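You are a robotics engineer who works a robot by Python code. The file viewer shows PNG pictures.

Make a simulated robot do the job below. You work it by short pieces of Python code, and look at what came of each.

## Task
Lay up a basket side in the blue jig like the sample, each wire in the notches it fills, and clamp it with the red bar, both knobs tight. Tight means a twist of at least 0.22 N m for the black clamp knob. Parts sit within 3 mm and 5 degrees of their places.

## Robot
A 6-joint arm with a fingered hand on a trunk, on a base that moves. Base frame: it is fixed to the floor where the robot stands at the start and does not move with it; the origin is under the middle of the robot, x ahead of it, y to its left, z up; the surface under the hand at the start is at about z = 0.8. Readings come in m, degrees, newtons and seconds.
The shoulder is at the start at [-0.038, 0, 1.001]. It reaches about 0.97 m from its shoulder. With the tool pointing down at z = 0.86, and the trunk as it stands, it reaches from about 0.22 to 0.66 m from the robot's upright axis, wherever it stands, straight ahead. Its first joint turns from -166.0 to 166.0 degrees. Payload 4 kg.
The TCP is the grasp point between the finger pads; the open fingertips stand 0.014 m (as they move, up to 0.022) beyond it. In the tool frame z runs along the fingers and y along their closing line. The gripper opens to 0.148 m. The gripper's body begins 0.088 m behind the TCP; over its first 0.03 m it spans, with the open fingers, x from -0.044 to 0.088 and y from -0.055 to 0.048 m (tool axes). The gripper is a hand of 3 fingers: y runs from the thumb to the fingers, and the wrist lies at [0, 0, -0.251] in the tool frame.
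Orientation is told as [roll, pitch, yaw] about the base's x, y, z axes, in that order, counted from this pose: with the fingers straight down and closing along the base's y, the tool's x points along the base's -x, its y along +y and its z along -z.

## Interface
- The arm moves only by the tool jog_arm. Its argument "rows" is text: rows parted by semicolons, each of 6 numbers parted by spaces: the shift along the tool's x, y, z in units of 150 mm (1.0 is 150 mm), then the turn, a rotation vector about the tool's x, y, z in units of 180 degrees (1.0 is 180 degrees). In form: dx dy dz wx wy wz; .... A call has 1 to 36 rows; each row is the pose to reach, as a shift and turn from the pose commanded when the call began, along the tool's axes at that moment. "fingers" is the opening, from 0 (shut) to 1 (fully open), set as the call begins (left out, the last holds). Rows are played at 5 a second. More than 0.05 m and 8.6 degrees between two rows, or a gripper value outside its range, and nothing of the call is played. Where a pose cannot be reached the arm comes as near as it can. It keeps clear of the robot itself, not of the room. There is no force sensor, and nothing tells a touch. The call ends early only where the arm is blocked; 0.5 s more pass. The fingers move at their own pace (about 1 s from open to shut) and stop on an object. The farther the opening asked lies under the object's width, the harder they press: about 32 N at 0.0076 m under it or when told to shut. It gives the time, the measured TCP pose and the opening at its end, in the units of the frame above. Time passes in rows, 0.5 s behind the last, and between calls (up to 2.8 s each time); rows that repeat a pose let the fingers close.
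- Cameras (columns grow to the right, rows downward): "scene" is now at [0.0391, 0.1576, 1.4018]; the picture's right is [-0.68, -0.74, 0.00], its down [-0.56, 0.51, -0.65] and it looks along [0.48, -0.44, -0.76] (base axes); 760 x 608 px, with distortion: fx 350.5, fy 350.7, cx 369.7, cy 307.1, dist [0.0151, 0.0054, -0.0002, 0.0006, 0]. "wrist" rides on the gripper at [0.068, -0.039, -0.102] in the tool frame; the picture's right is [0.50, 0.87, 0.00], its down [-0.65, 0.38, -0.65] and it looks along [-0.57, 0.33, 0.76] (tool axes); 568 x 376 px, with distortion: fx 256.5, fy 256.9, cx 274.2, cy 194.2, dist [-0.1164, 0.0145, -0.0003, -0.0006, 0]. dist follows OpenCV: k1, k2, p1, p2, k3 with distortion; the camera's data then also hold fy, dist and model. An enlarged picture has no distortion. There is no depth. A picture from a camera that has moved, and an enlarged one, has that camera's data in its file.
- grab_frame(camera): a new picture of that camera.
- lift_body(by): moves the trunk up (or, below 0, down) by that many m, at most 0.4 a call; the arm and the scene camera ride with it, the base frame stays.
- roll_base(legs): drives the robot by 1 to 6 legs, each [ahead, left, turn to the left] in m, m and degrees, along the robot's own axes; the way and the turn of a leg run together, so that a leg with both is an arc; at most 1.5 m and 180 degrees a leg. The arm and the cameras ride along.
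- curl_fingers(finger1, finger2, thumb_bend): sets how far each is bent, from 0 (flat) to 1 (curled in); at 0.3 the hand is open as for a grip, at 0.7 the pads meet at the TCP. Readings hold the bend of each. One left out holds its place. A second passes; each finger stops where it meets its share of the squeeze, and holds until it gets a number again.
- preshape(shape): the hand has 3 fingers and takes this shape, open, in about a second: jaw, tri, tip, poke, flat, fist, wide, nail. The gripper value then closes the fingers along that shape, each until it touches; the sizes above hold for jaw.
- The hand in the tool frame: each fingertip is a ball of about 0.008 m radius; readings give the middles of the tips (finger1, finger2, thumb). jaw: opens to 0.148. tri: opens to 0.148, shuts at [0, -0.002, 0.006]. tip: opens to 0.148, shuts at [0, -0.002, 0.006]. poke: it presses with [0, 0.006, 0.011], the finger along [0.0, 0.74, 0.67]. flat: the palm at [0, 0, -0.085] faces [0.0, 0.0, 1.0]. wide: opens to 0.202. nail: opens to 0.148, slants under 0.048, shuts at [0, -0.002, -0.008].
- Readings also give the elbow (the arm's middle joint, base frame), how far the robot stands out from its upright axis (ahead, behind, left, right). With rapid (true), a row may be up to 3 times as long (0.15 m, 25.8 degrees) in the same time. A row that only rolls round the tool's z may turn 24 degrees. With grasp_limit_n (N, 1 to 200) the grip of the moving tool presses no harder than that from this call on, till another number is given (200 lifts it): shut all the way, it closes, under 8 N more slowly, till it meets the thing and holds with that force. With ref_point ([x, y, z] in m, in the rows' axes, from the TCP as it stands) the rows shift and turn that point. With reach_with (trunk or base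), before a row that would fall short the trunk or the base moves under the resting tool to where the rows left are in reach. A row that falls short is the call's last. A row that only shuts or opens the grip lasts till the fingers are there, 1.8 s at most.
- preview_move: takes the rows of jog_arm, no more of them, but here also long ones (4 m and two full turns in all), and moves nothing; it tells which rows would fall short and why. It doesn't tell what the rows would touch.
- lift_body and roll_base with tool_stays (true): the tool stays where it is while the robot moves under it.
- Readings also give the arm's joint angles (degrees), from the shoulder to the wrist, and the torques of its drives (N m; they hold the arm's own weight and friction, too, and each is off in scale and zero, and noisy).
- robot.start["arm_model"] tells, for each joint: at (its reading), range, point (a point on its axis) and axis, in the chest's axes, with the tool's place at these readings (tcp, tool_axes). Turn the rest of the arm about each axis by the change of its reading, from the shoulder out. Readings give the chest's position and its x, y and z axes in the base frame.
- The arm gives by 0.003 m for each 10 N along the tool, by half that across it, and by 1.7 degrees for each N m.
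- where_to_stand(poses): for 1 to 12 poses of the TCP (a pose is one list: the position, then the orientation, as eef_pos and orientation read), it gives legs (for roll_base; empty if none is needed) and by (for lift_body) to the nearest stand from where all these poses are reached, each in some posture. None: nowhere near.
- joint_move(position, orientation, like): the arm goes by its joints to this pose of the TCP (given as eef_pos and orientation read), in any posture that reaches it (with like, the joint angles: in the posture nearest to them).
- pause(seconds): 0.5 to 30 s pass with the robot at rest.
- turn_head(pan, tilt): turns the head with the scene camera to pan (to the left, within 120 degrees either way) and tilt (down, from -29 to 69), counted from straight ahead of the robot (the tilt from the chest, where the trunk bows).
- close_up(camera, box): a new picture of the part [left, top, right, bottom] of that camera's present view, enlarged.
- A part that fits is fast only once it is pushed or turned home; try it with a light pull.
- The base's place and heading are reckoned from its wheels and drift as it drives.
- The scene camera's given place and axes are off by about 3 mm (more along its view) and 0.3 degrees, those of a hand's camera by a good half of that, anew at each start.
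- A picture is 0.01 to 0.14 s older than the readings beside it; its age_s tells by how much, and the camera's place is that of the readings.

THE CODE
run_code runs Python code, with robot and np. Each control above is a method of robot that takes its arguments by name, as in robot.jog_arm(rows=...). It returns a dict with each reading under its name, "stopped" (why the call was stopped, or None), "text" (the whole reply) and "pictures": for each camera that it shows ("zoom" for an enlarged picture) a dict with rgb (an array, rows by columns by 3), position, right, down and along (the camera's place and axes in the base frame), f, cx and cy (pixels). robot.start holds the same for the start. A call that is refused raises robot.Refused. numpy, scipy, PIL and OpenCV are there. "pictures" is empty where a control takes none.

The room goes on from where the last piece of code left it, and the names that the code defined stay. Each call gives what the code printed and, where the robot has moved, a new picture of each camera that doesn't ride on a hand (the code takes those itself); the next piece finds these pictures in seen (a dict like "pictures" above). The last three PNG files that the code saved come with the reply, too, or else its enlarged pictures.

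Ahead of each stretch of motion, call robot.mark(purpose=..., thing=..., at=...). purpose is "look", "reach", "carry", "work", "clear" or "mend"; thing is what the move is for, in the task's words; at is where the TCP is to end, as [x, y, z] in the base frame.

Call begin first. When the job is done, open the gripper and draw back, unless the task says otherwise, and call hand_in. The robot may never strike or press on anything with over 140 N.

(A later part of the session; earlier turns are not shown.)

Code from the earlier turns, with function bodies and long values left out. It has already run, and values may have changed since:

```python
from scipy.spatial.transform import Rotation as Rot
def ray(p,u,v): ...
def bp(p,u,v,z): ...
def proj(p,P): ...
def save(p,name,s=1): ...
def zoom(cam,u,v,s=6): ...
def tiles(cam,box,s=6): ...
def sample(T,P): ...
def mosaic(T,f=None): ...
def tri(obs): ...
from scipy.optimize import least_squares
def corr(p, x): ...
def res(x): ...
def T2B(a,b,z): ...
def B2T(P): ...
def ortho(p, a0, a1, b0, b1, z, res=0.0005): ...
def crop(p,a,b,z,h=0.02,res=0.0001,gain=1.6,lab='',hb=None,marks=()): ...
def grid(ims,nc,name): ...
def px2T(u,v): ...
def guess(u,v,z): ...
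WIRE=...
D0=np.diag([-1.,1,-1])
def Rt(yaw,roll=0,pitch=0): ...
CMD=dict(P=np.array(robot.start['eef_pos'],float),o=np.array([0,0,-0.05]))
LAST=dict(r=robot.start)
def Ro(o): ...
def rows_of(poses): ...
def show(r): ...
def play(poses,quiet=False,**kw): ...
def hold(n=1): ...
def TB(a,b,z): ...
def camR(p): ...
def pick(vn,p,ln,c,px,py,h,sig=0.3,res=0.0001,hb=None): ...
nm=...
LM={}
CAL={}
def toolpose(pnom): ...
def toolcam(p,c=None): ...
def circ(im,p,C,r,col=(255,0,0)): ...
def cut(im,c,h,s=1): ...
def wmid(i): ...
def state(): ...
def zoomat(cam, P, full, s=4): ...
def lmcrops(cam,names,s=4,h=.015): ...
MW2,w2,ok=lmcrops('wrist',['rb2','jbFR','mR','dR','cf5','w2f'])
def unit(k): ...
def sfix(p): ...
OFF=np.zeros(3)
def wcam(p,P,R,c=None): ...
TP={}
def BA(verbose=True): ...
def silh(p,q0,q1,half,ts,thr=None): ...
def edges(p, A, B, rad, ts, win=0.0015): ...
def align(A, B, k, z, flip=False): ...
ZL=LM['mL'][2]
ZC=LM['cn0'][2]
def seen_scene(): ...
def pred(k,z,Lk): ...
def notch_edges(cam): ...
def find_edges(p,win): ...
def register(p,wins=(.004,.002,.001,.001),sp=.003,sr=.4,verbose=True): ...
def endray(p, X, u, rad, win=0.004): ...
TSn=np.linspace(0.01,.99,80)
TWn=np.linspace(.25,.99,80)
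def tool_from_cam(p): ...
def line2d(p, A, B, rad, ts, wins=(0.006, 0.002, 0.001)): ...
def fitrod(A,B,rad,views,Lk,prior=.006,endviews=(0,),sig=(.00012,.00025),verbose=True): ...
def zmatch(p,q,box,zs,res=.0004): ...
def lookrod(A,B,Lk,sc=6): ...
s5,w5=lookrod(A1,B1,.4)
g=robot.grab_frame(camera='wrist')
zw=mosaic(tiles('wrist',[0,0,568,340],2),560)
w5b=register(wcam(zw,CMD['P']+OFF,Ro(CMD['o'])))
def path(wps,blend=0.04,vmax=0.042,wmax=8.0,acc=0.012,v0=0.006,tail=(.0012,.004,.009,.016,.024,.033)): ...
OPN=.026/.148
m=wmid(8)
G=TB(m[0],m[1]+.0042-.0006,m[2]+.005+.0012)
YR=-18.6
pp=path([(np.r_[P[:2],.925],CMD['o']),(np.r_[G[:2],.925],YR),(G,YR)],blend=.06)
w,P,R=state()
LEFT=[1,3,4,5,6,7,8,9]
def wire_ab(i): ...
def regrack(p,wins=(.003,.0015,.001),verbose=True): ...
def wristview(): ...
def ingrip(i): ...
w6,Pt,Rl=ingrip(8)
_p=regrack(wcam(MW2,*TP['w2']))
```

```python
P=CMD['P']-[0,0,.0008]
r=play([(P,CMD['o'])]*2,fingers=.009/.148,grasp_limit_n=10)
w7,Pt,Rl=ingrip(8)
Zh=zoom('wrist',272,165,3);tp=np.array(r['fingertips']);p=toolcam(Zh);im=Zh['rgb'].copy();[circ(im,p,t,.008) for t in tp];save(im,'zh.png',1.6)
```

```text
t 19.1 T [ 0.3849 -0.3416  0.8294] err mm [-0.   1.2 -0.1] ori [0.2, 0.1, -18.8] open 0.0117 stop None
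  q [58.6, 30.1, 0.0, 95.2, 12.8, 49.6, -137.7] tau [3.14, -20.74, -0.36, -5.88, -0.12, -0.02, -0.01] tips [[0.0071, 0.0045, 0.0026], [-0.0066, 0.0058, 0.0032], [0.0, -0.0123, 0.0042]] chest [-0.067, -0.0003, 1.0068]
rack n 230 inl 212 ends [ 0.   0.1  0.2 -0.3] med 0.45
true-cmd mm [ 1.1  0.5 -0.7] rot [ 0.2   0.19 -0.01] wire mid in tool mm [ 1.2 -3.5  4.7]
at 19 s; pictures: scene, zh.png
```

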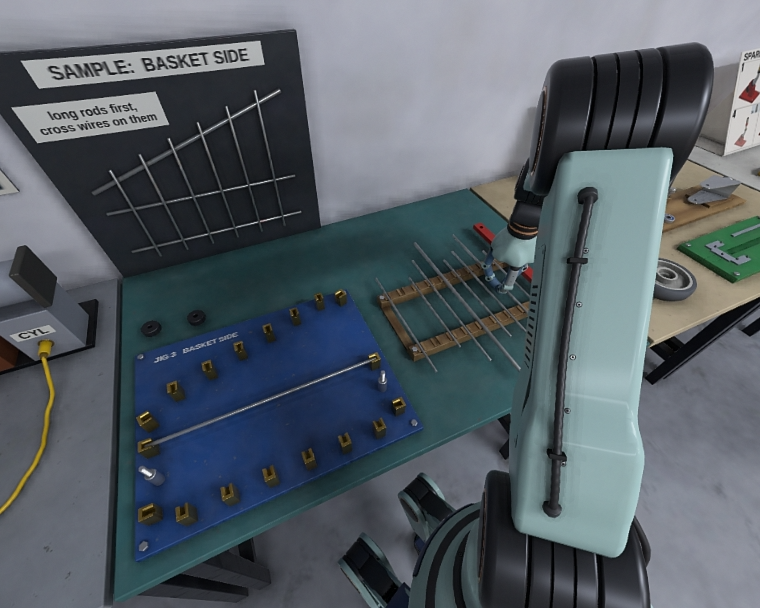

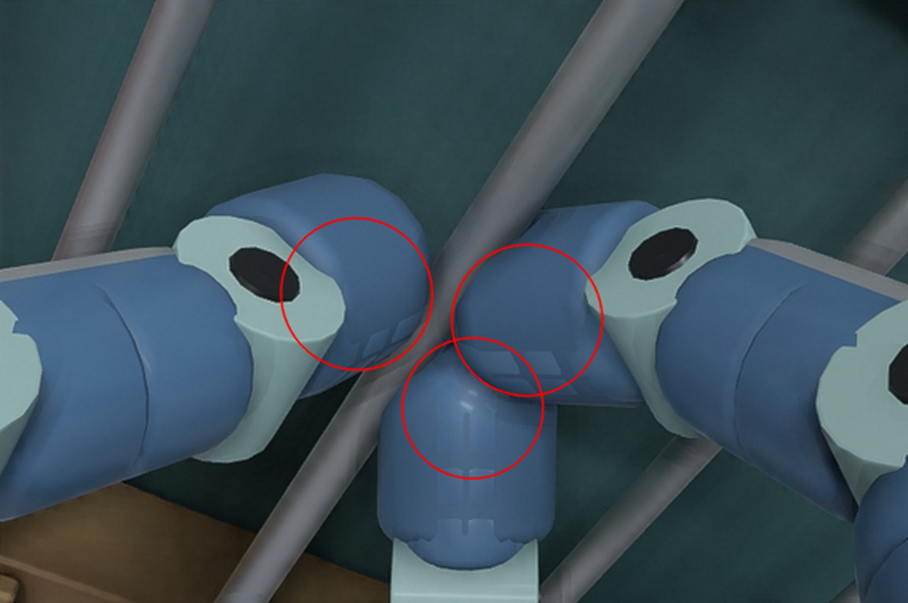

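```python
Zs=sfix(zoom('scene',497,280));im=Zs['rgb'].copy();[circ(im,Zs,Pt+Rl@t,.008) for t in tp]
c=proj(Zs,Pt)[0]
a1=cut(Zs['rgb'],c,110,3.2);a2=cut(im,c,110,3.2);grid([a1,a2],2,'c1.png')
A0,B0=wire_ab(8)
for p,ts in ((w7,np.linspace(.25,.99,80)),(w6,np.linspace(.25,.99,80))):
    l=line2d(p,A0,B0,.003,ts);print(l['n'],l['t'],B2T(l['A']-A0)*1e3,B2T(l['B']-B0)*1e3)
Zf=sfix(zoom('scene',470,255));l=line2d(Zf,A0,B0,.003,np.linspace(.6,.99,80));print(l['n'],l['t'],B2T(l['A']-A0)*1e3,B2T(l['B']-B0)*1e3)
Zh=zoom('wrist',272,160,6);save(Zh,'zh.png',1.8)
```

```text
87 (np.float64(0.2781012658227848), np.float64(0.99)) [-0.0015 -0.9158 -0.2948] [-0.0001  0.0817  0.0258]
88 (np.float64(0.2687341772151899), np.float64(0.99)) [-0.0009 -0.2889 -0.092 ] [0.0004 0.0953 0.0305]
57 (np.float64(0.7135443037974684), np.float64(0.99)) [-0.0021 -0.7483  0.6566] [ 0.     -0.2289  0.2007]
at 19 s; pictures: c1.png, zh.png
```

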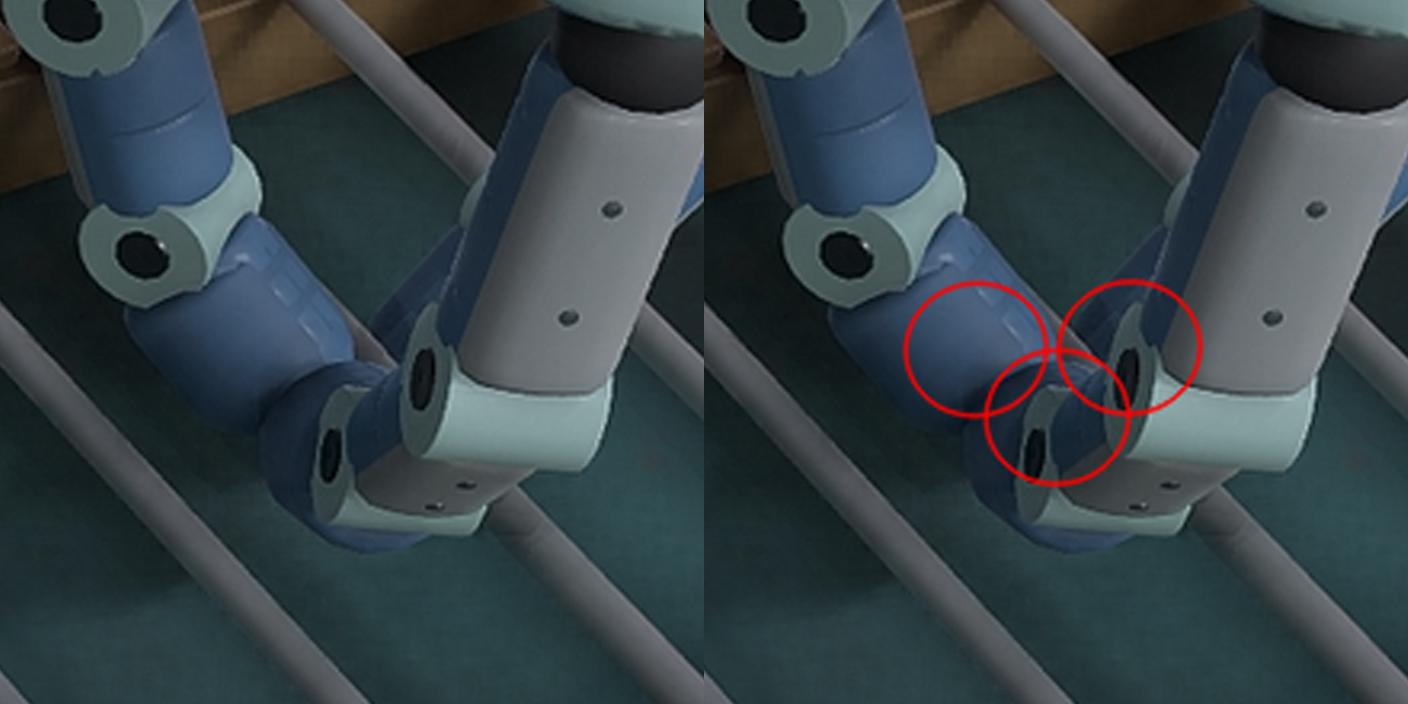

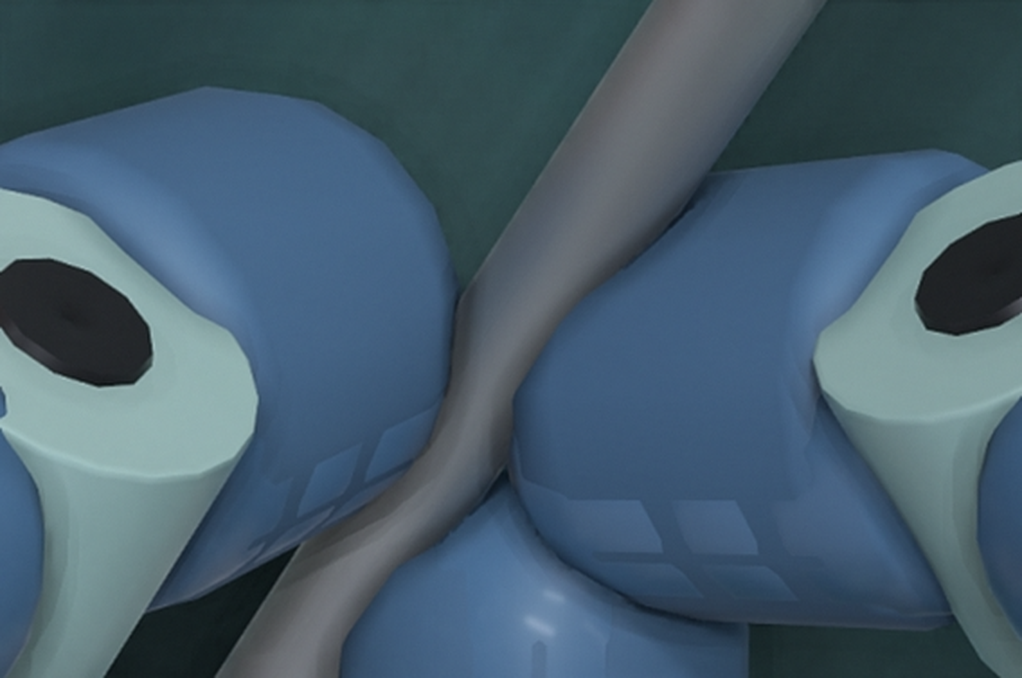

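```python
c,yw,_=unit('near')
robot.mark(purpose='carry',thing='long rod',at=list(TB(c[0]+.004,c[1],.840)))
r=play(path([(CMD['P']+[0,0,.02],CMD['o'])],vmax=.008))
LEFT.remove(8)
w8v=regrack(wristview());Pt,Rl=tool_from_cam(w8v);print(B2T(Pt-CMD['P'])*1e3)
Zf=sfix(mosaic([zoom('scene',470,255),zoom('scene',510,300)]))
A,B=fitrod(A0+[0,0,.02],B0+[0,0,.02],.003,[(Zf,TSn),(w8v,TWn)],.4,endviews=(0,1))
print('in tool',Rl.T@(A-Pt),Rl.T@(B-Pt),Rl.T@((A+B)/2-Pt))
Zh=zoom('wrist',272,160,4);save(Zh,'zh.png',1.8);save(w8v,'w.png',.6)
```

```text
t 20.6 T [ 0.3844 -0.3431  0.8488] err mm [-0.5 -0.3 -0.7] ori [0.2, 0.1, -18.8] open 0.0111 stop None
  q [59.0, 28.5, 0.0, 94.4, 12.4, 52.0, -137.5] tau [2.72, -19.9, -0.45, -6.4, -0.04, 0.09, 0.05] tips [[0.0064, 0.005, 0.0041], [-0.007, 0.0052, 0.0026], [0.0006, -0.0128, 0.0049]] chest [-0.067, -0.0004, 1.0068]
rack n 193 inl 192 ends [ 0.  -0.3  0.3] med 0.32
[-0.5796 -0.6159 -0.6382]
lines [(39, 39, [0.31, 0.98], np.float64(0.17)), (101, 112, [0.27, 0.98], np.float64(0.19))] ends [(1, 0)] res [ 0.  -0.  -0.   0.1 -0.   0. ] sdz [0.4 0.3]
  ends-target mm (a,b,z): [ 0.7 -1.9  4.4] [ 0.1 -3.  -5. ]
in tool [ 0.199  -0.0049  0.0006] [-0.2009 -0.0046  0.0096] [-0.0009 -0.0047  0.0051]
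at 21 s; pictures: scene, zh.png, w.png
```

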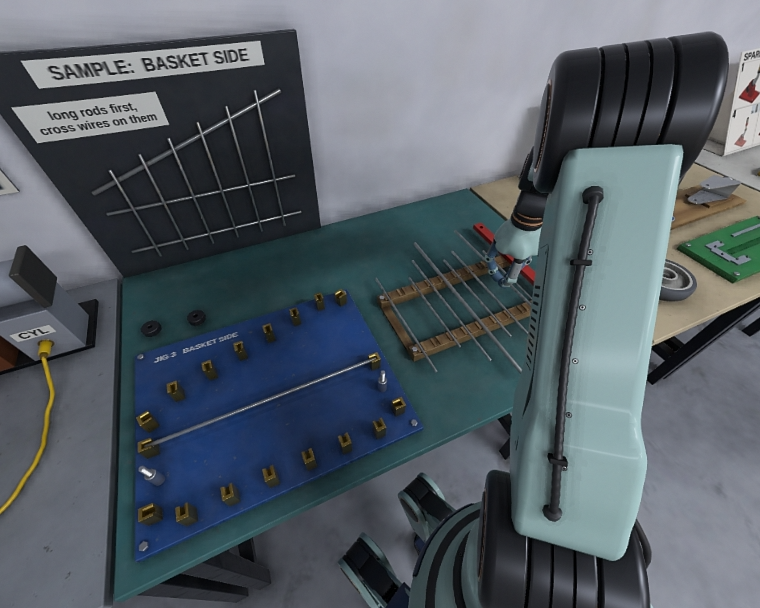

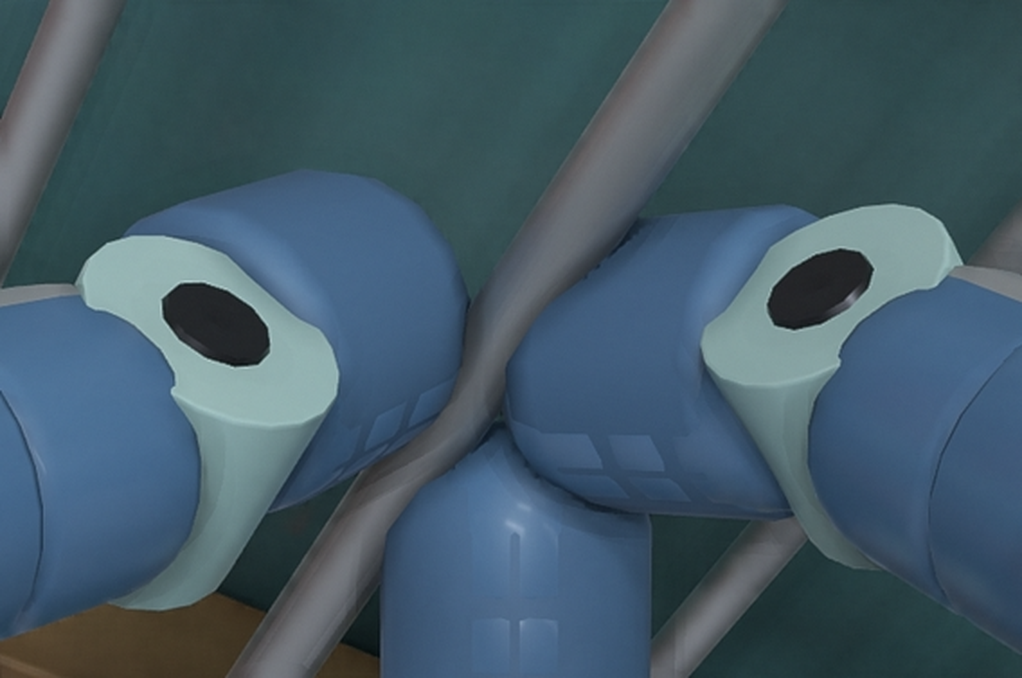

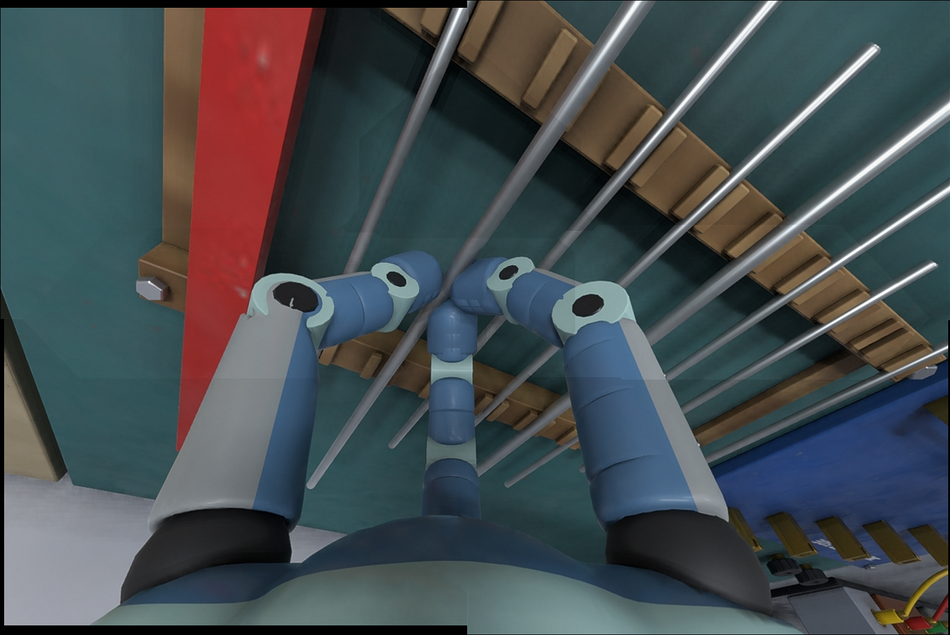

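```python
def target(k,z,Ai,Bi,e=np.zeros(3)):
    # commanded pose that puts the rod (ends Ai,Bi in tool axes; Ai over first notch) level at z
    a_,b_=[TB(*LM[n]) for n in nm[k]];u1=b_-a_;u1[2]=0;u1/=np.linalg.norm(u1)
    yw=np.degrees(np.arctan2(u1[1],u1[0]));R=Rt(yw);u0=R@(Bi-Ai);u0/=np.linalg.norm(u0)
    ax=np.cross(u0,u1);R=Rot.from_rotvec(ax).as_matrix()@R
    C=(a_+b_)/2;C[2]=z
    return C-R@((Ai+Bi)/2)-e,Rot.from_matrix(R@D0).as_euler('xyz',degrees=True)
Ai,Bi=Rl.T@(A-Pt),Rl.T@(B-Pt)
H,o=target('near',ZL+.013,Ai,Bi,TB(0,.0005,-.0007));print(B2T(H),o)
P=CMD['P'].copy()
pp=path([(np.r_[P[:2],.925],CMD['o']),(np.r_[H[:2],.925],o),(H,o)],blend=.055,v0=.008);print(len(pp),robot.preview_move(rows=rows_of(pp))['text'])
r=play(pp)
A1,B1=pred('near',ZL+.013,.4)
s5,w5=lookrod(A1,B1,.4)
A,B=fitrod(A1,B1,.003,[(s5,TSn),(w5,TWn)],.4)
Pt,Rl=tool_from_cam(w5);print('true-cmd',B2T(Pt-CMD['P'])*1e3,'in tool',Rl.T@(A-Pt),Rl.T@(B-Pt),Rl.T@((A+B)/2-Pt))
grid([crop(s5,*B2T(X),h=.02,lab='end') for X in (A1,B1)],2,'c1.png');save(w5,'w.png',.8)
```

```text
[0.2201 0.203  0.8602] [   0.0006   -1.2913 -108.6579]
22 every row is in reach
fingertips at the last pose, as now bent (base frame): [[0.28, 0.127, 0.856], [0.276, 0.115, 0.857], [0.261, 0.127, 0.855]]
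t 25.5 T [0.2202 0.2019 0.8591] err mm [ 0.1 -1.1 -1.1] ori [0.0, -1.3, -108.2] open 0.0112 stop None
  q [-24.2, -0.8, 0.0, 133.6, -9.1, 38.1, 49.4] tau [-0.58, -10.73, -0.63, -5.28, -0.09, 0.0, 0.04] tips [[0.0061, 0.0053, 0.0034], [-0.007, 0.0052, 0.0026], [0.0, -0.0114, 0.0052]] chest [-0.067, -0.0003, 1.0068]
reg n 72 inl 69 notches 10 d mm [ 1.64 -0.62 -1.23] deg [-0.07  0.22 -0.12] med 0.37
lines [(131, 133, [0.01, 0.99], np.float64(0.1)), (106, 119, [0.27, 0.92], np.float64(0.13))] ends [(0, 0), (1, 0)] res [ 0.2  0.  -0.6  0.1  0.1 -0.1  0.1] sdz [2.  2.8]
  ends-target mm (a,b,z): [ 2.8 -0.   0.4] [ 1.  -0.1  1.9]
true-cmd [ 1.9973  0.0044 -1.5063] in tool [ 0.1995 -0.0034 -0.0007] [-0.2005 -0.0063  0.0069] [-0.0005 -0.0048  0.0031]
at 25 s; pictures: scene, c1.png, w.png
```

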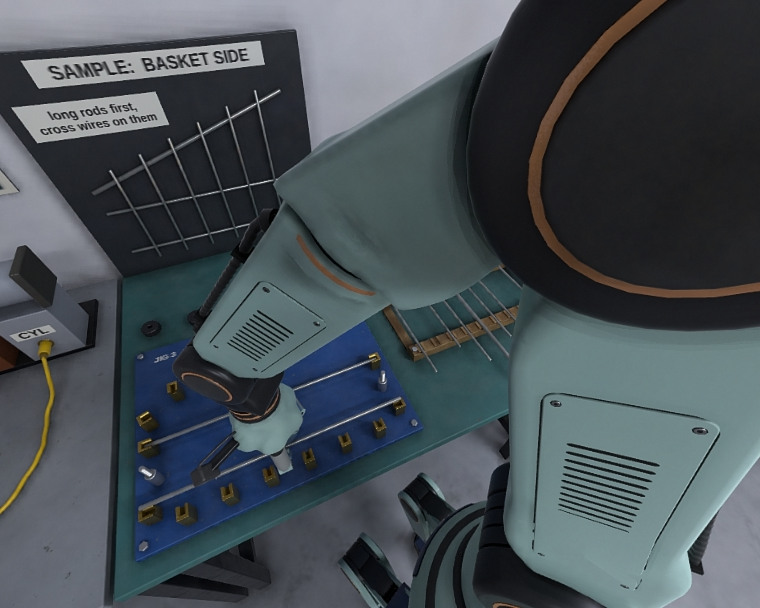

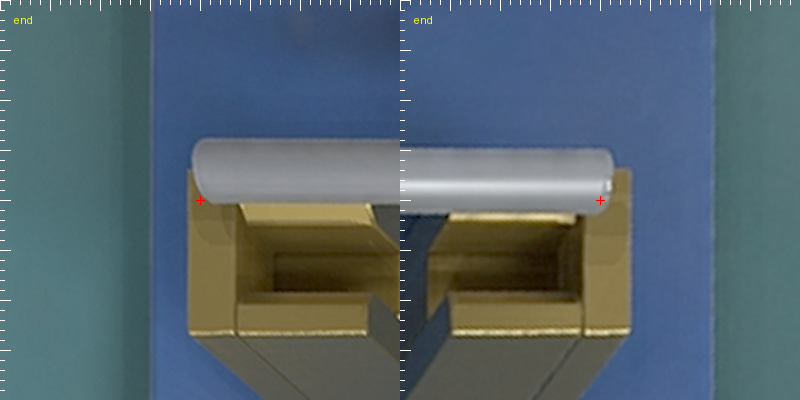

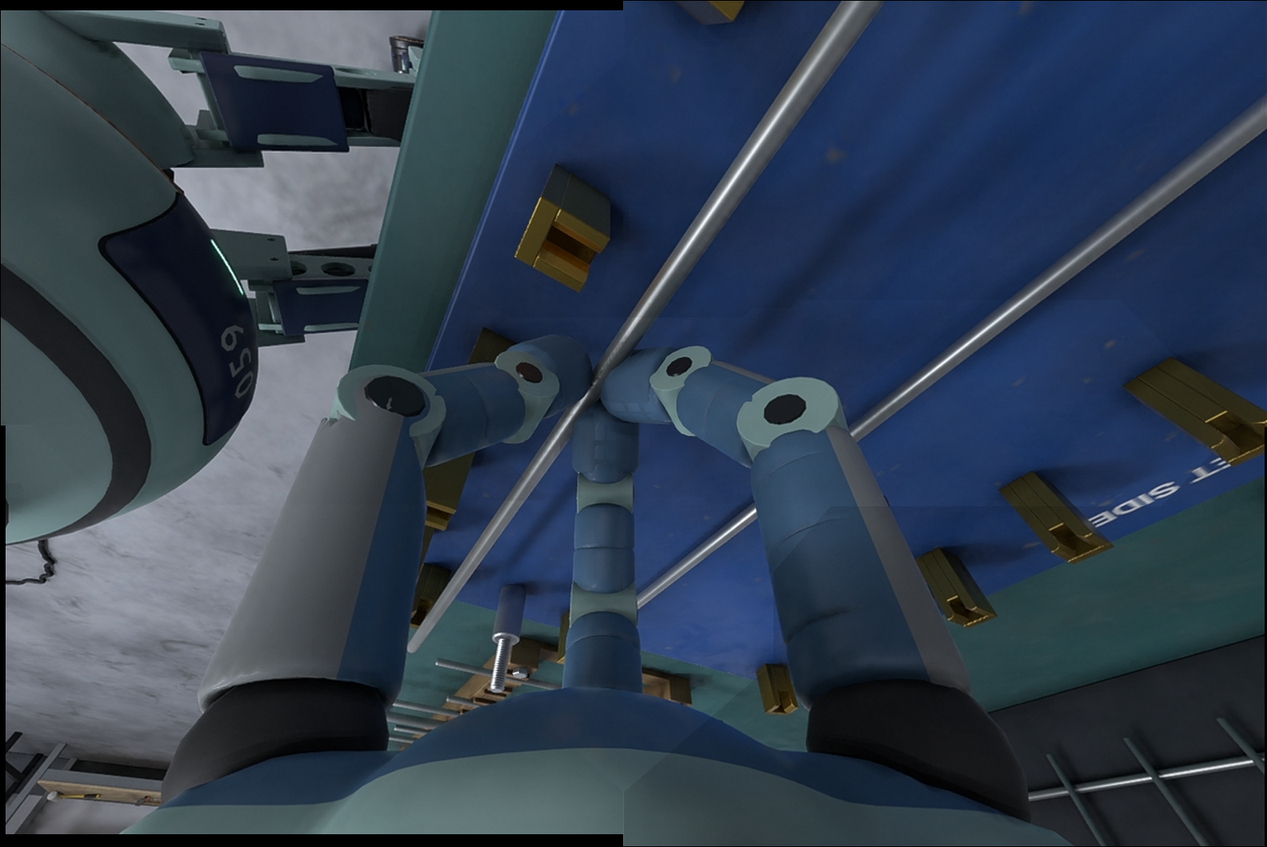

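```python
ZSL=ZL-.007;ZSC=ZC-.0067
def fitheld(k,z,rad,Lk,Ai,Bi,zt=.0008):
    # rod in hand at the jig: both cameras, plus its known depth in the pinch
    A1,B1=pred(k,z,Lk);s,w=lookrod(A1,B1,Lk);Pt,Rl=tool_from_cam(w)
    A0,B0=Pt+Rl@Ai,Pt+Rl@Bi
    A,B=fitrod(A0,B0,rad,[(s,TSn),(w,TWn)],Lk,prior=.002,endviews=(0,1))
    print('true-cmd',np.round(B2T(Pt-CMD['P'])*1e3,1),'in tool',np.round(Rl.T@(A-Pt)*1e3,1),np.round(Rl.T@(B-Pt)*1e3,1),'\n  vs slot (a,b,z) mm',np.round(B2T(A-A1)*1e3,1),np.round(B2T(B-B1)*1e3,1))
    return A,B,s,w
A,B=fitrod(Pt+Rl@Ai,Pt+Rl@Bi,.003,[(s5,TSn),(w5,TWn)],.4,prior=.002,endviews=(0,1))
print(np.round(B2T(A-A1)*1e3,1),np.round(B2T(B-B1)*1e3,1))
P1,o1=align(A,B,'near',ZL+.005);P2,o2=align(A,B,'near',ZSL+.0005);print(B2T(P1),o1,B2T(P2))
r=play(path([(P1,o1),(P2,o2)],blend=.003,vmax=.006,wmax=.6,v0=.004,acc=.002,tail=(.0012,.003,.005)))
A,B,s5,w5=fitheld('near',ZSL,.003,.4,Ai,Bi)
A1,B1=pred('near',ZSL,.4)
grid([crop(s5,*B2T(X)[:2],ZL,h=.02,lab='end') for X in (A1,B1)],2,'c1.png')
```

```text
lines [(129, 132, [0.01, 0.99], np.float64(0.11)), (107, 119, [0.27, 0.94], np.float64(0.16))] ends [(0, 0), (1, 0), (1, 1)] res [ 0.1 -0.1 -0.5  0.3  0.3 -0.3  0.   0.3] sdz [0.9 0.3]
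  ends-target mm (a,b,z): [1.3 0.1 2. ] [-0.9  0.   0.6]
[ 2.5 -0.4  1.1] [ 1.9 -0.5 -0.2]
[0.2179 0.2035 0.8517] [   0.0007   -1.4755 -108.5783] [0.2179 0.2035 0.8402]
t 27.2 T [0.2177 0.2039 0.8417] err mm [-0.2  0.5  1.5] ori [-0.1, -1.3, -108.2] open 0.0108 stop None
  q [-24.2, 1.5, 0.0, 134.7, -9.9, 34.7, 50.3] tau [-0.21, -11.17, -0.39, -4.17, 0.03, 0.03, -0.01] tips [[0.0053, 0.0045, 0.0029], [-0.007, 0.0052, 0.0026], [0.0, -0.0114, 0.0052]] chest [-0.0671, -0.0003, 1.0068]
reg n 72 inl 67 notches 9 d mm [ 0.7  -0.53  0.29] deg [ 0.03  0.24 -0.06] med 0.4
lines [(118, 121, [0.03, 0.97], np.float64(0.13)), (103, 126, [0.27, 0.91], np.float64(0.18))] ends [(0, 0), (1, 0), (1, 1)] res [-0.4 -0.2  1.   0.2  0.2 -0.2  0.   0.2] sdz [1.  0.3]
  ends-target mm (a,b,z): [1.4 0.2 2.7] [-0.2  0.1  0.8]
true-cmd [ 1.   0.3 -0.1] in tool [199.2  -3.5  -2.2] [-200.8   -4.8    8.8] 
  vs slot (a,b,z) mm [-0.7  0.4  3. ] [-0.4  0.3  1.7]
at 27 s; pictures: scene, c1.png
```

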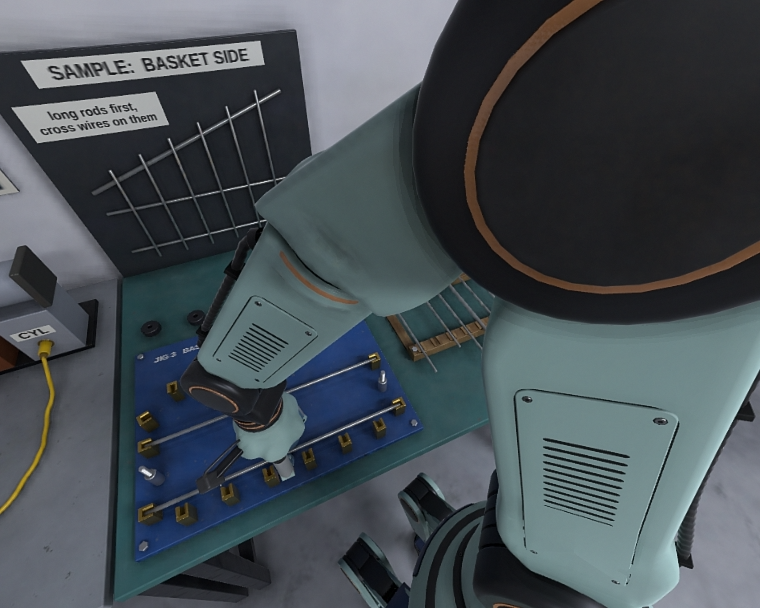

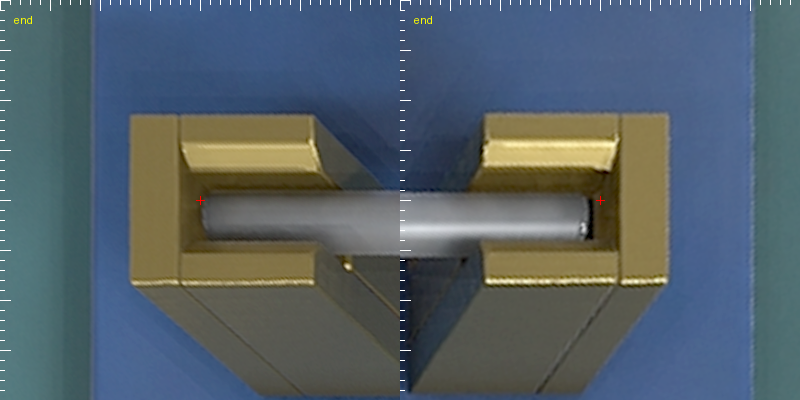

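```python
robot.mark(purpose='clear',thing='long rod',at=list(CMD['P']))
play(hold(1),fingers=OPN)
s_,w_=lookrod(*pred('mid',ZSL,.4),.4)
fitrod(*pred('mid',ZSL,.4),.003,[(s_,TSn),(w_,TSn)],.4)
s_2,_=s5,None
m=wmid(5)
G=TB(m[0]-.0003,m[1]+.0046-.0006,m[2]+.0047+.0007)
robot.mark(purpose='reach',thing='thick long rod',at=list(G))
P=CMD['P'].copy()
pp=path([(np.r_[P[:2],.925],CMD['o']),(np.r_[G[:2],.925],YR),(G,YR)],blend=.06);print(len(pp))
r=play(pp)
w6,Pt,Rl=ingrip(5);save(w6,'w.png',.6)
```

```text
t 28.5 T [0.2177 0.2029 0.8398] err mm [-0.2 -0.6 -0.4] ori [-0.1, -1.3, -108.2] open 0.0265 stop None
  q [-24.2, 1.6, 0.0, 134.8, -9.9, 34.5, 50.4] tau [-0.34, -11.6, -0.42, -4.7, 0.01, 0.07, 0.05] tips [[0.0185, 0.0102, 0.0061], [-0.017, 0.0089, 0.0049], [0.0, -0.0212, 0.0054]] chest [-0.067, -0.0003, 1.0068]
reg n 76 inl 70 notches 11 d mm [ 0.71 -0.52 -0.36] deg [ 0.01  0.26 -0.06] med 0.44
lines [(110, 113, [0.03, 0.97], np.float64(0.15)), (73, 73, [0.21, 0.83], np.float64(-0.01))] ends [(0, 0), (1, 0)] res [-0.3 -0.2  0.7  0.3  0.6 -0.6  0.7] sdz [0.7 0.7]
  ends-target mm (a,b,z): [-0.1 -0.8  1.4] [ 0.1 -1.   1.6]
21
t 33.0 T [ 0.3849 -0.2347  0.83  ] err mm [ 0.2 -1.  -0.5] ori [0.0, -0.1, -18.5] open 0.0273 stop None
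  q [48.3, 21.2, 0.0, 108.8, 12.5, 43.1, -128.5] tau [1.42, -17.86, 0.04, -5.31, 0.0, 0.0, 0.06] tips [[0.0185, 0.0102, 0.0061], [-0.0178, 0.0099, 0.0058], [0.0, -0.0212, 0.0054]] chest [-0.067, -0.0004, 1.0068]
rack n 171 inl 165 ends [-0.1  0.   0.3 -0. ] med 0.4
true-cmd mm [ 0.3 -0.1 -0.9] rot [-0.02 -0.13  0.07] wire mid in tool mm [ 0.  -3.9  4.5]
at 33 s; pictures: scene, w.png
```

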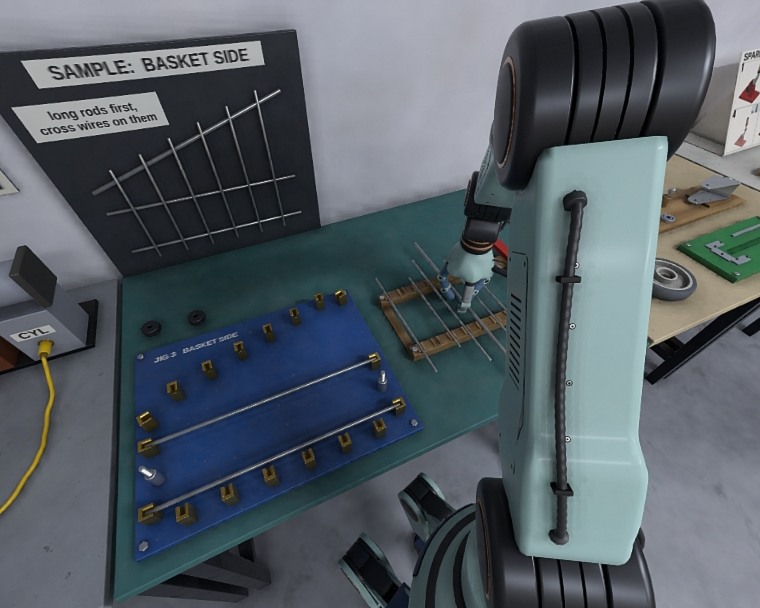

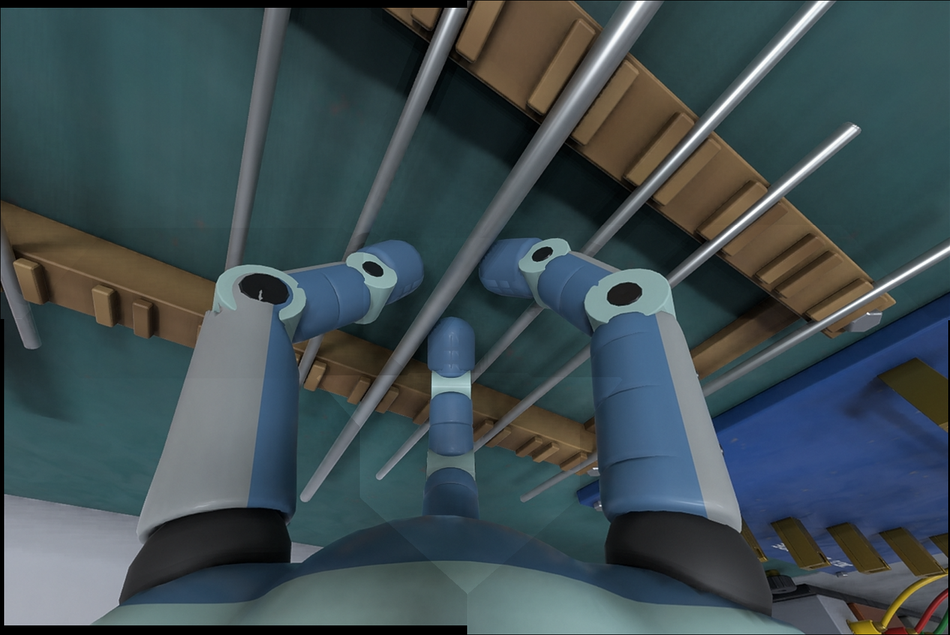

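```python
ZSL=.836;ZSC=.8415
c,yw,_=unit('diag');print(c,yw)
P=CMD['P'].copy()
for dy in (0,-1,-2,-4):
    H=TB(c[0],c[1],.84)+np.array([-.0045,0,0])
    pp=path([(np.r_[P[:2],.93],CMD['o']),(np.r_[H[:2],.93],yw+180+dy),(H,yw+180+dy)],blend=.055,v0=.008)
    print(dy,len(pp),robot.preview_move(rows=rows_of(pp))['text'])
am=robot.start['arm_model']
def fk(q,r=None):
    r=r or LAST['r'];R=np.eye(3);t=np.zeros(3)
    for i in range(7):
        if i==2: continue
        ax=R@np.array(am['axis'][i]);pt=R@np.array(am['point'][i])+t
        dR=Rot.from_rotvec(ax/np.linalg.norm(ax)*np.radians(q[i]-am['at'][i])).as_matrix();R=dR@R;t=dR@(t-pt)+pt
    C=np.array(r['chest axes']).T
    return np.array(r['chest position'])+C@(R@np.array(am['tcp'])+t),C@R@np.array(am['tool_axes']).T
def ik(P,o,q0):
    def f(q):
        p,R=fk(q);return np.r_[(p-P)*10,Rot.from_matrix(R@Ro(o).T).as_rotvec(),q[2]]
    return least_squares(f,np.array(q0,float)).x
print(ik(CMD['P'],CMD['o'],r['joint angles']),r['joint angles'])
for z in(.84,.86): print(ik(np.r_[H[:2],z],[0,0,yw+180],[-7,20,0,100,0,45,-170]))
```

```text
[0.4291 0.2021 0.8415] -90.19139673714426
0 23 every row is in reach
fingertips at the last pose, as now bent (base frame): [[0.457, 0.038, 0.834], [0.457, 0.074, 0.834], [0.488, 0.056, 0.835]]
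-1 23 every row is in reach
fingertips at the last pose, as now bent (base frame): [[0.456, 0.038, 0.834], [0.457, 0.074, 0.834], [0.488, 0.056, 0.835]]
-2 23 every row is in reach
fingertips at the last pose, as now bent (base frame): [[0.456, 0.038, 0.834], [0.457, 0.074, 0.834], [0.488, 0.055, 0.835]]
-4 22 every row is in reach
fingertips at the last pose, as now bent (base frame): [[0.455, 0.039, 0.834], [0.458, 0.075, 0.834], [0.488, 0.055, 0.835]]
[  48.2747   21.1045   -0.      108.7886   12.3418   43.1919 -128.184 ] [48.3, 21.2, 0.0, 108.8, 12.5, 43.1, -128.5]
[  -6.6903   20.4761    0.      101.4586   -1.8031   46.8497 -172.0186]
[  -6.7455   18.7053   -0.      100.5843   -1.7444   49.495  -172.0644]
at 33 s; pictures: scene
```

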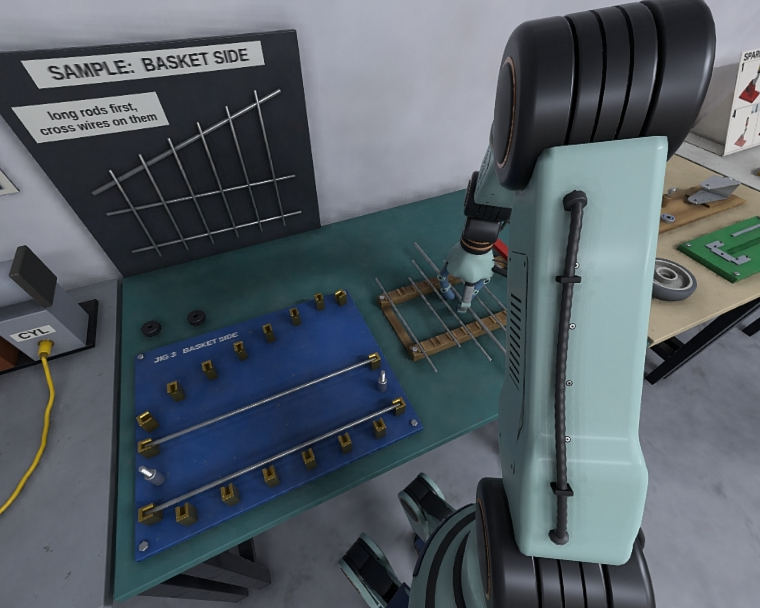

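```python
for pit in(-3,-1.5,0,1.5,3): print(pit,ik(H,[0,pit,yw+180],[-7,20,0,100,0,45,-170]))
for dy in (1,2,3,5):
    pp=path([(np.r_[P[:2],.93],CMD['o']),(np.r_[H[:2],.93],yw+180+dy),(H,yw+180+dy)],blend=.055,v0=.008)
    print(dy,len(pp),robot.preview_move(rows=rows_of(pp))['text'][:400])
```

```text
-3 [  -5.1296   20.3173    0.      101.765     2.7291   46.4164 -176.6629]
-1.5 [  -5.911    20.3827   -0.      101.6179    0.4519   46.5976 -174.3282]
0 [  -6.6903   20.4761    0.      101.4586   -1.8031   46.8497 -172.0186]
1.5 [  -7.4666   20.5975    0.      101.2872   -4.0288   47.1711 -169.7414]
3 [  -8.239    20.7465   -0.      101.1038   -6.2187   47.56   -167.5034]
1 23 every row is in reach
fingertips at the last pose, as now bent (base frame): [[0.457, 0.038, 0.834], [0.456, 0.074, 0.834], [0.488, 0.056, 0.835]]
2 23 every row is in reach
fingertips at the last pose, as now bent (base frame): [[0.457, 0.038, 0.834], [0.456, 0.074, 0.834], [0.488, 0.057, 0.835]]
3 23 would fall short: row 18, 19, 20, 21 (row 18: joint 6 at its end (1 is at the shoulder); short by 0.01 m and 2.0 degrees; no clear posture reaches the last pose from here; it does with the base 0.1 m ahead and 0.0 to the left; it does with the tool turned by [1.0, -15.0, 0.0] degrees about the base axes; with reach_with the robot looks for a place from which the rows are in reach)
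fingertips at th
5 23 would fall short: row 18, 19, 20, 21, 22, 23 (row 18: joint 6 at its end (1 is at the shoulder); short by 0.031 m and 5.0 degrees; no clear posture reaches the last pose from here; it does with the base 0.071 m ahead and 0.071 to the left; it does with the tool turned by [1.0, -15.0, 0.0] degrees about the base axes; with reach_with the robot looks for a place from which the rows are in reach)
fin
at 33 s; pictures: scene
```

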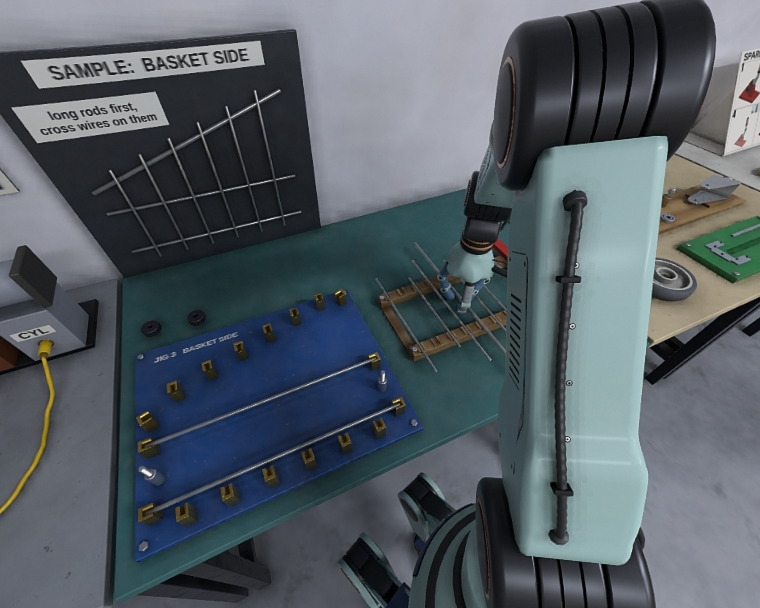

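```python
o=np.array([0,3,YR]);P=CMD['P']+TB(.0003,.0003,0)
play([(P,o)])
r=play(hold(2),fingers=.011/.148,grasp_limit_n=12)
w7,Pt,Rl=ingrip(5);LEFT.remove(5)
A0,B0=wire_ab(5);Ai,Bi=Rl.T@(A0-Pt),Rl.T@(B0-Pt);print(Ai,Bi)
Zh=zoom('wrist',272,160,4);save(Zh,'zh.png',1.5)
```

```text
t 33.7 T [ 0.3855 -0.2325  0.8298] err mm [ 0.5  0.9 -0.7] ori [0.2, 3.1, -18.5] open 0.0273 stop None
  q [47.4, 22.5, 0.0, 106.1, 9.4, 46.8, -125.1] tau [1.79, -17.5, -0.01, -5.39, -0.09, 0.11, 0.07] tips [[0.0185, 0.0102, 0.0061], [-0.0178, 0.0099, 0.0058], [0.0, -0.0212, 0.0054]] chest [-0.0671, -0.0002, 1.0068]
t 34.9 T [ 0.3836 -0.2326  0.8286] err mm [-1.3  0.8 -1.9] ori [0.2, 3.1, -18.5] open 0.0144 stop None
  q [47.4, 22.6, 0.0, 106.2, 9.5, 46.8, -125.2] tau [2.45, -18.8, -0.21, -5.4, -0.07, 0.08, 0.05] tips [[0.0062, 0.0055, 0.0029], [-0.0056, 0.0048, 0.0023], [0.0002, -0.0148, 0.0052]] chest [-0.067, -0.0003, 1.0068]
rack n 175 inl 158 ends [ 0.6  0.2 -1.3] med 0.47
true-cmd mm [-0.4  0.4 -1.3] rot [0.04 0.12 0.01] wire mid in tool mm [-0.6 -4.7  4.1]
[ 0.2103 -0.0048  0.0156] [-0.2114 -0.0046 -0.0074]
at 35 s; pictures: scene, zh.png
```

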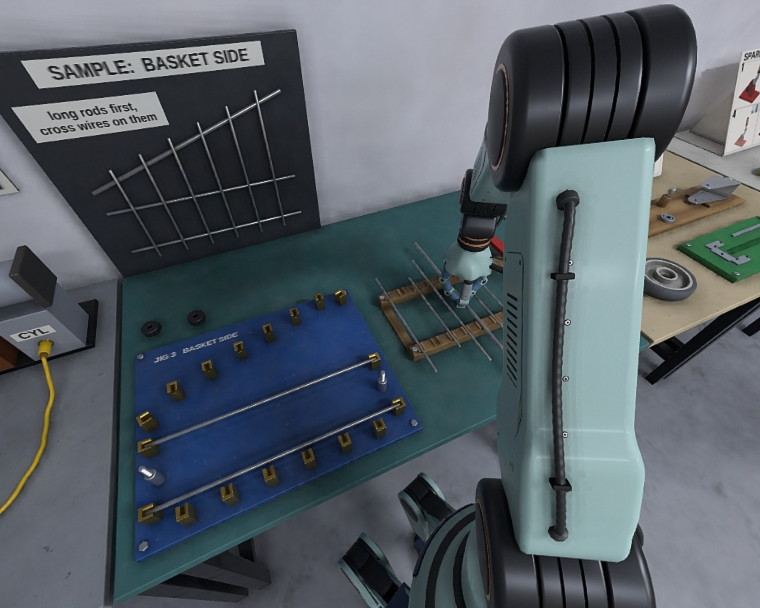

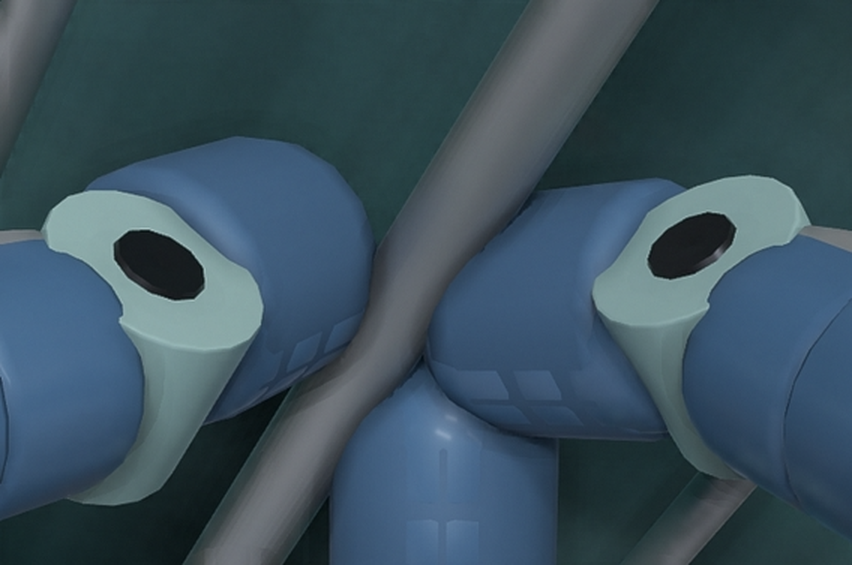

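```python
nm['diag']=('dR','dL');L5=.4222
H,o=target('diag',ZL+.017,Ai,Bi,TB(.0005,.0003,-.0009));print(B2T(H),o)
robot.mark(purpose='carry',thing='thick long rod',at=list(H-[0,0,.023]))
P=CMD['P'].copy()
pp=path([(np.r_[P[:2],.925],CMD['o']),(np.r_[H[:2],.925],o),(H,o)],blend=.055,v0=.004,acc=.009,wmax=7.5);print(len(pp),robot.preview_move(rows=rows_of(pp))['text'])
r=play(pp)
A1,B1=pred('diag',ZL+.017,L5)
s5,w5=lookrod(A1,B1,L5);Pt,Rl=tool_from_cam(w5)
A,B=fitrod(A1,B1,.004,[(s5,TSn),(w5,TWn)],L5,endviews=(0,1))
print('true-cmd',B2T(Pt-CMD['P'])*1e3,'in tool',Rl.T@(A-Pt),Rl.T@(B-Pt),Rl.T@((A+B)/2-Pt))
grid([crop(s5,*B2T(X),h=.02,lab='end') for X in (B1,A1)],2,'c1.png');save(w5,'w.png',.8)
```

```text
[0.4243 0.2    0.8635] [-0.0006  3.1226 89.7867]
24 every row is in reach
fingertips at the last pose, as now bent (base frame): [[0.461, 0.049, 0.86], [0.461, 0.061, 0.861], [0.48, 0.055, 0.858]]
t 39.9 T [0.4247 0.201  0.8628] err mm [ 0.4  1.  -0.7] ori [0.0, 3.1, 89.8] open 0.0109 stop None
  q [-8.4, 18.7, 0.0, 100.1, -6.1, 50.5, -167.7] tau [-0.43, -18.95, -0.2, -5.81, -0.09, 0.0, 0.09] tips [[0.0101, 0.0073, 0.0065], [-0.0109, 0.0066, 0.005], [0.0007, -0.0134, 0.0062]] chest [-0.067, -0.0003, 1.0068]
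reg n 56 inl 52 notches 9 d mm [ 0.07  0.29 -0.36] deg [-0.01 -0.14 -0.04] med 0.33
no line in view 0
lines [(15, 32, [0.29, 0.87], np.float64(-0.04))] ends [] res [-0.   0.1 -0. ] sdz [5.8 5.8]
  ends-target mm (a,b,z): [-1.  -0.3  0.3] [ 7.2  2.3 -2.1]
true-cmd [ 0.1454  1.0287 -0.7148] in tool [ 0.211  -0.004   0.0153] [-0.2106 -0.012  -0.0048] [ 0.0002 -0.008   0.0053]
at 40 s; pictures: scene, c1.png, w.png
```

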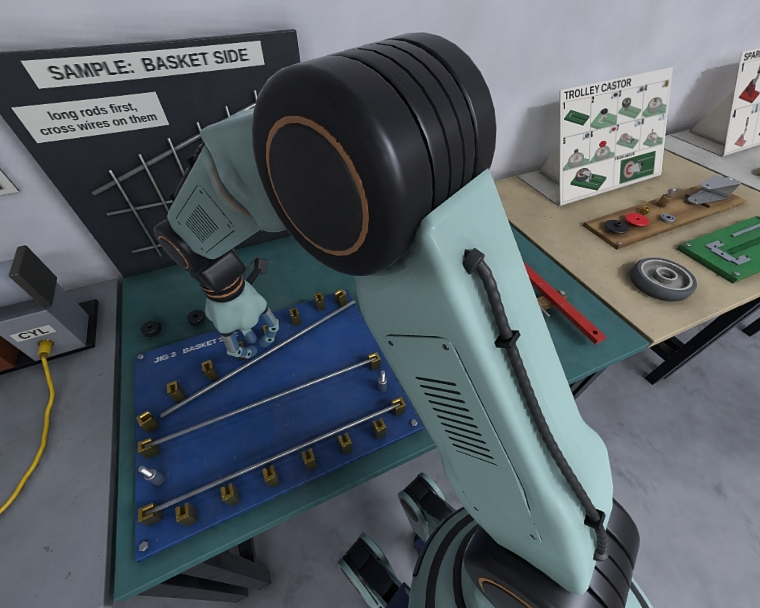

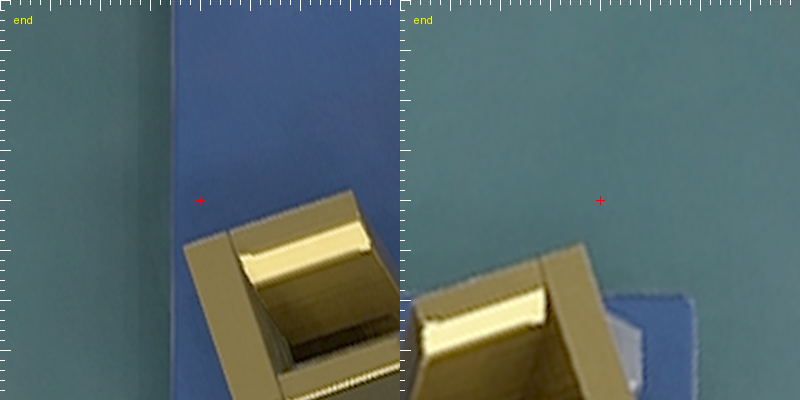

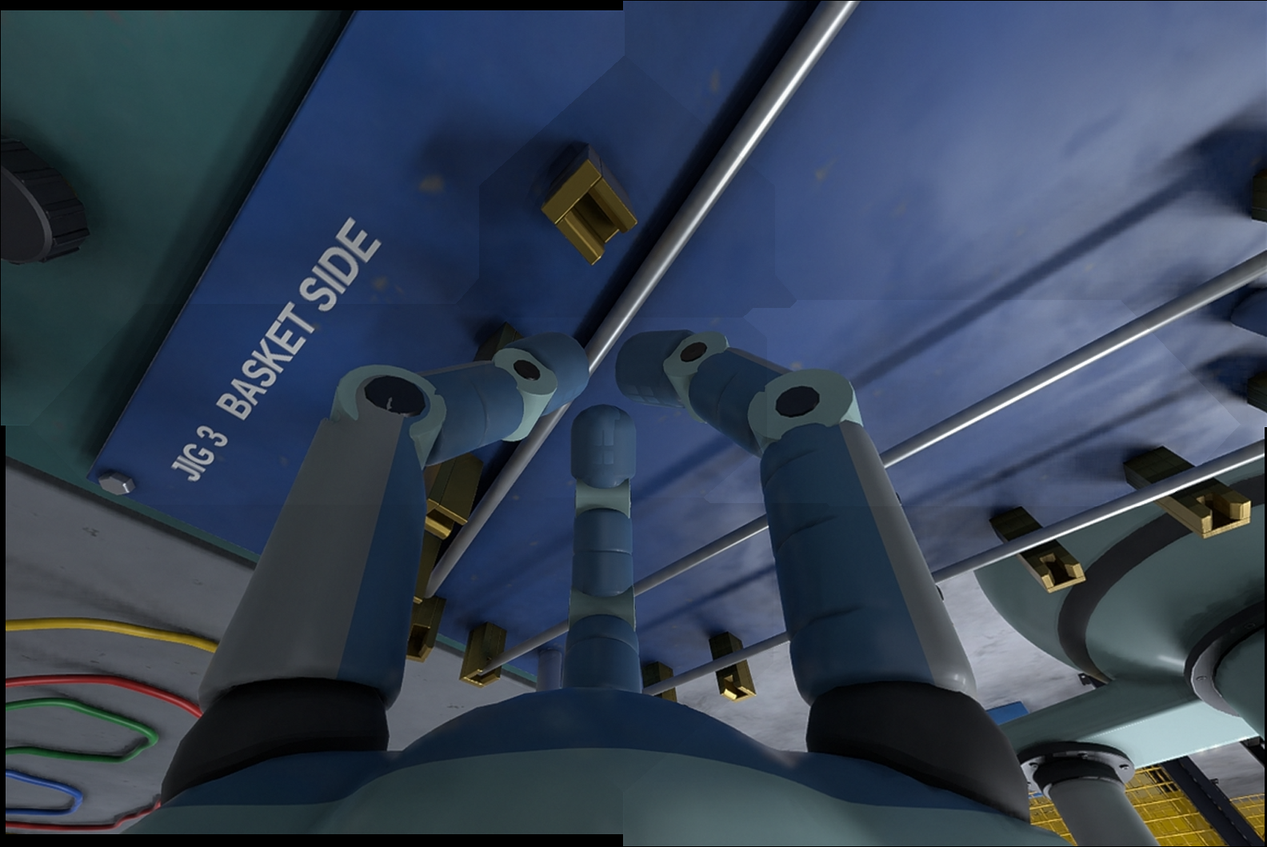

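```python
MS6=sfix(mosaic(tiles('scene',[125,270,410,530],5),1750))
im=ortho(MS6,.16,.56,-.06,.44,.815,.0004);save(im,'o1.png')
save(ortho(w5,.16,.56,-.06,.44,.815,.0004),'o2.png')
```

```text
at 40 s; pictures: o1.png, o2.png
```

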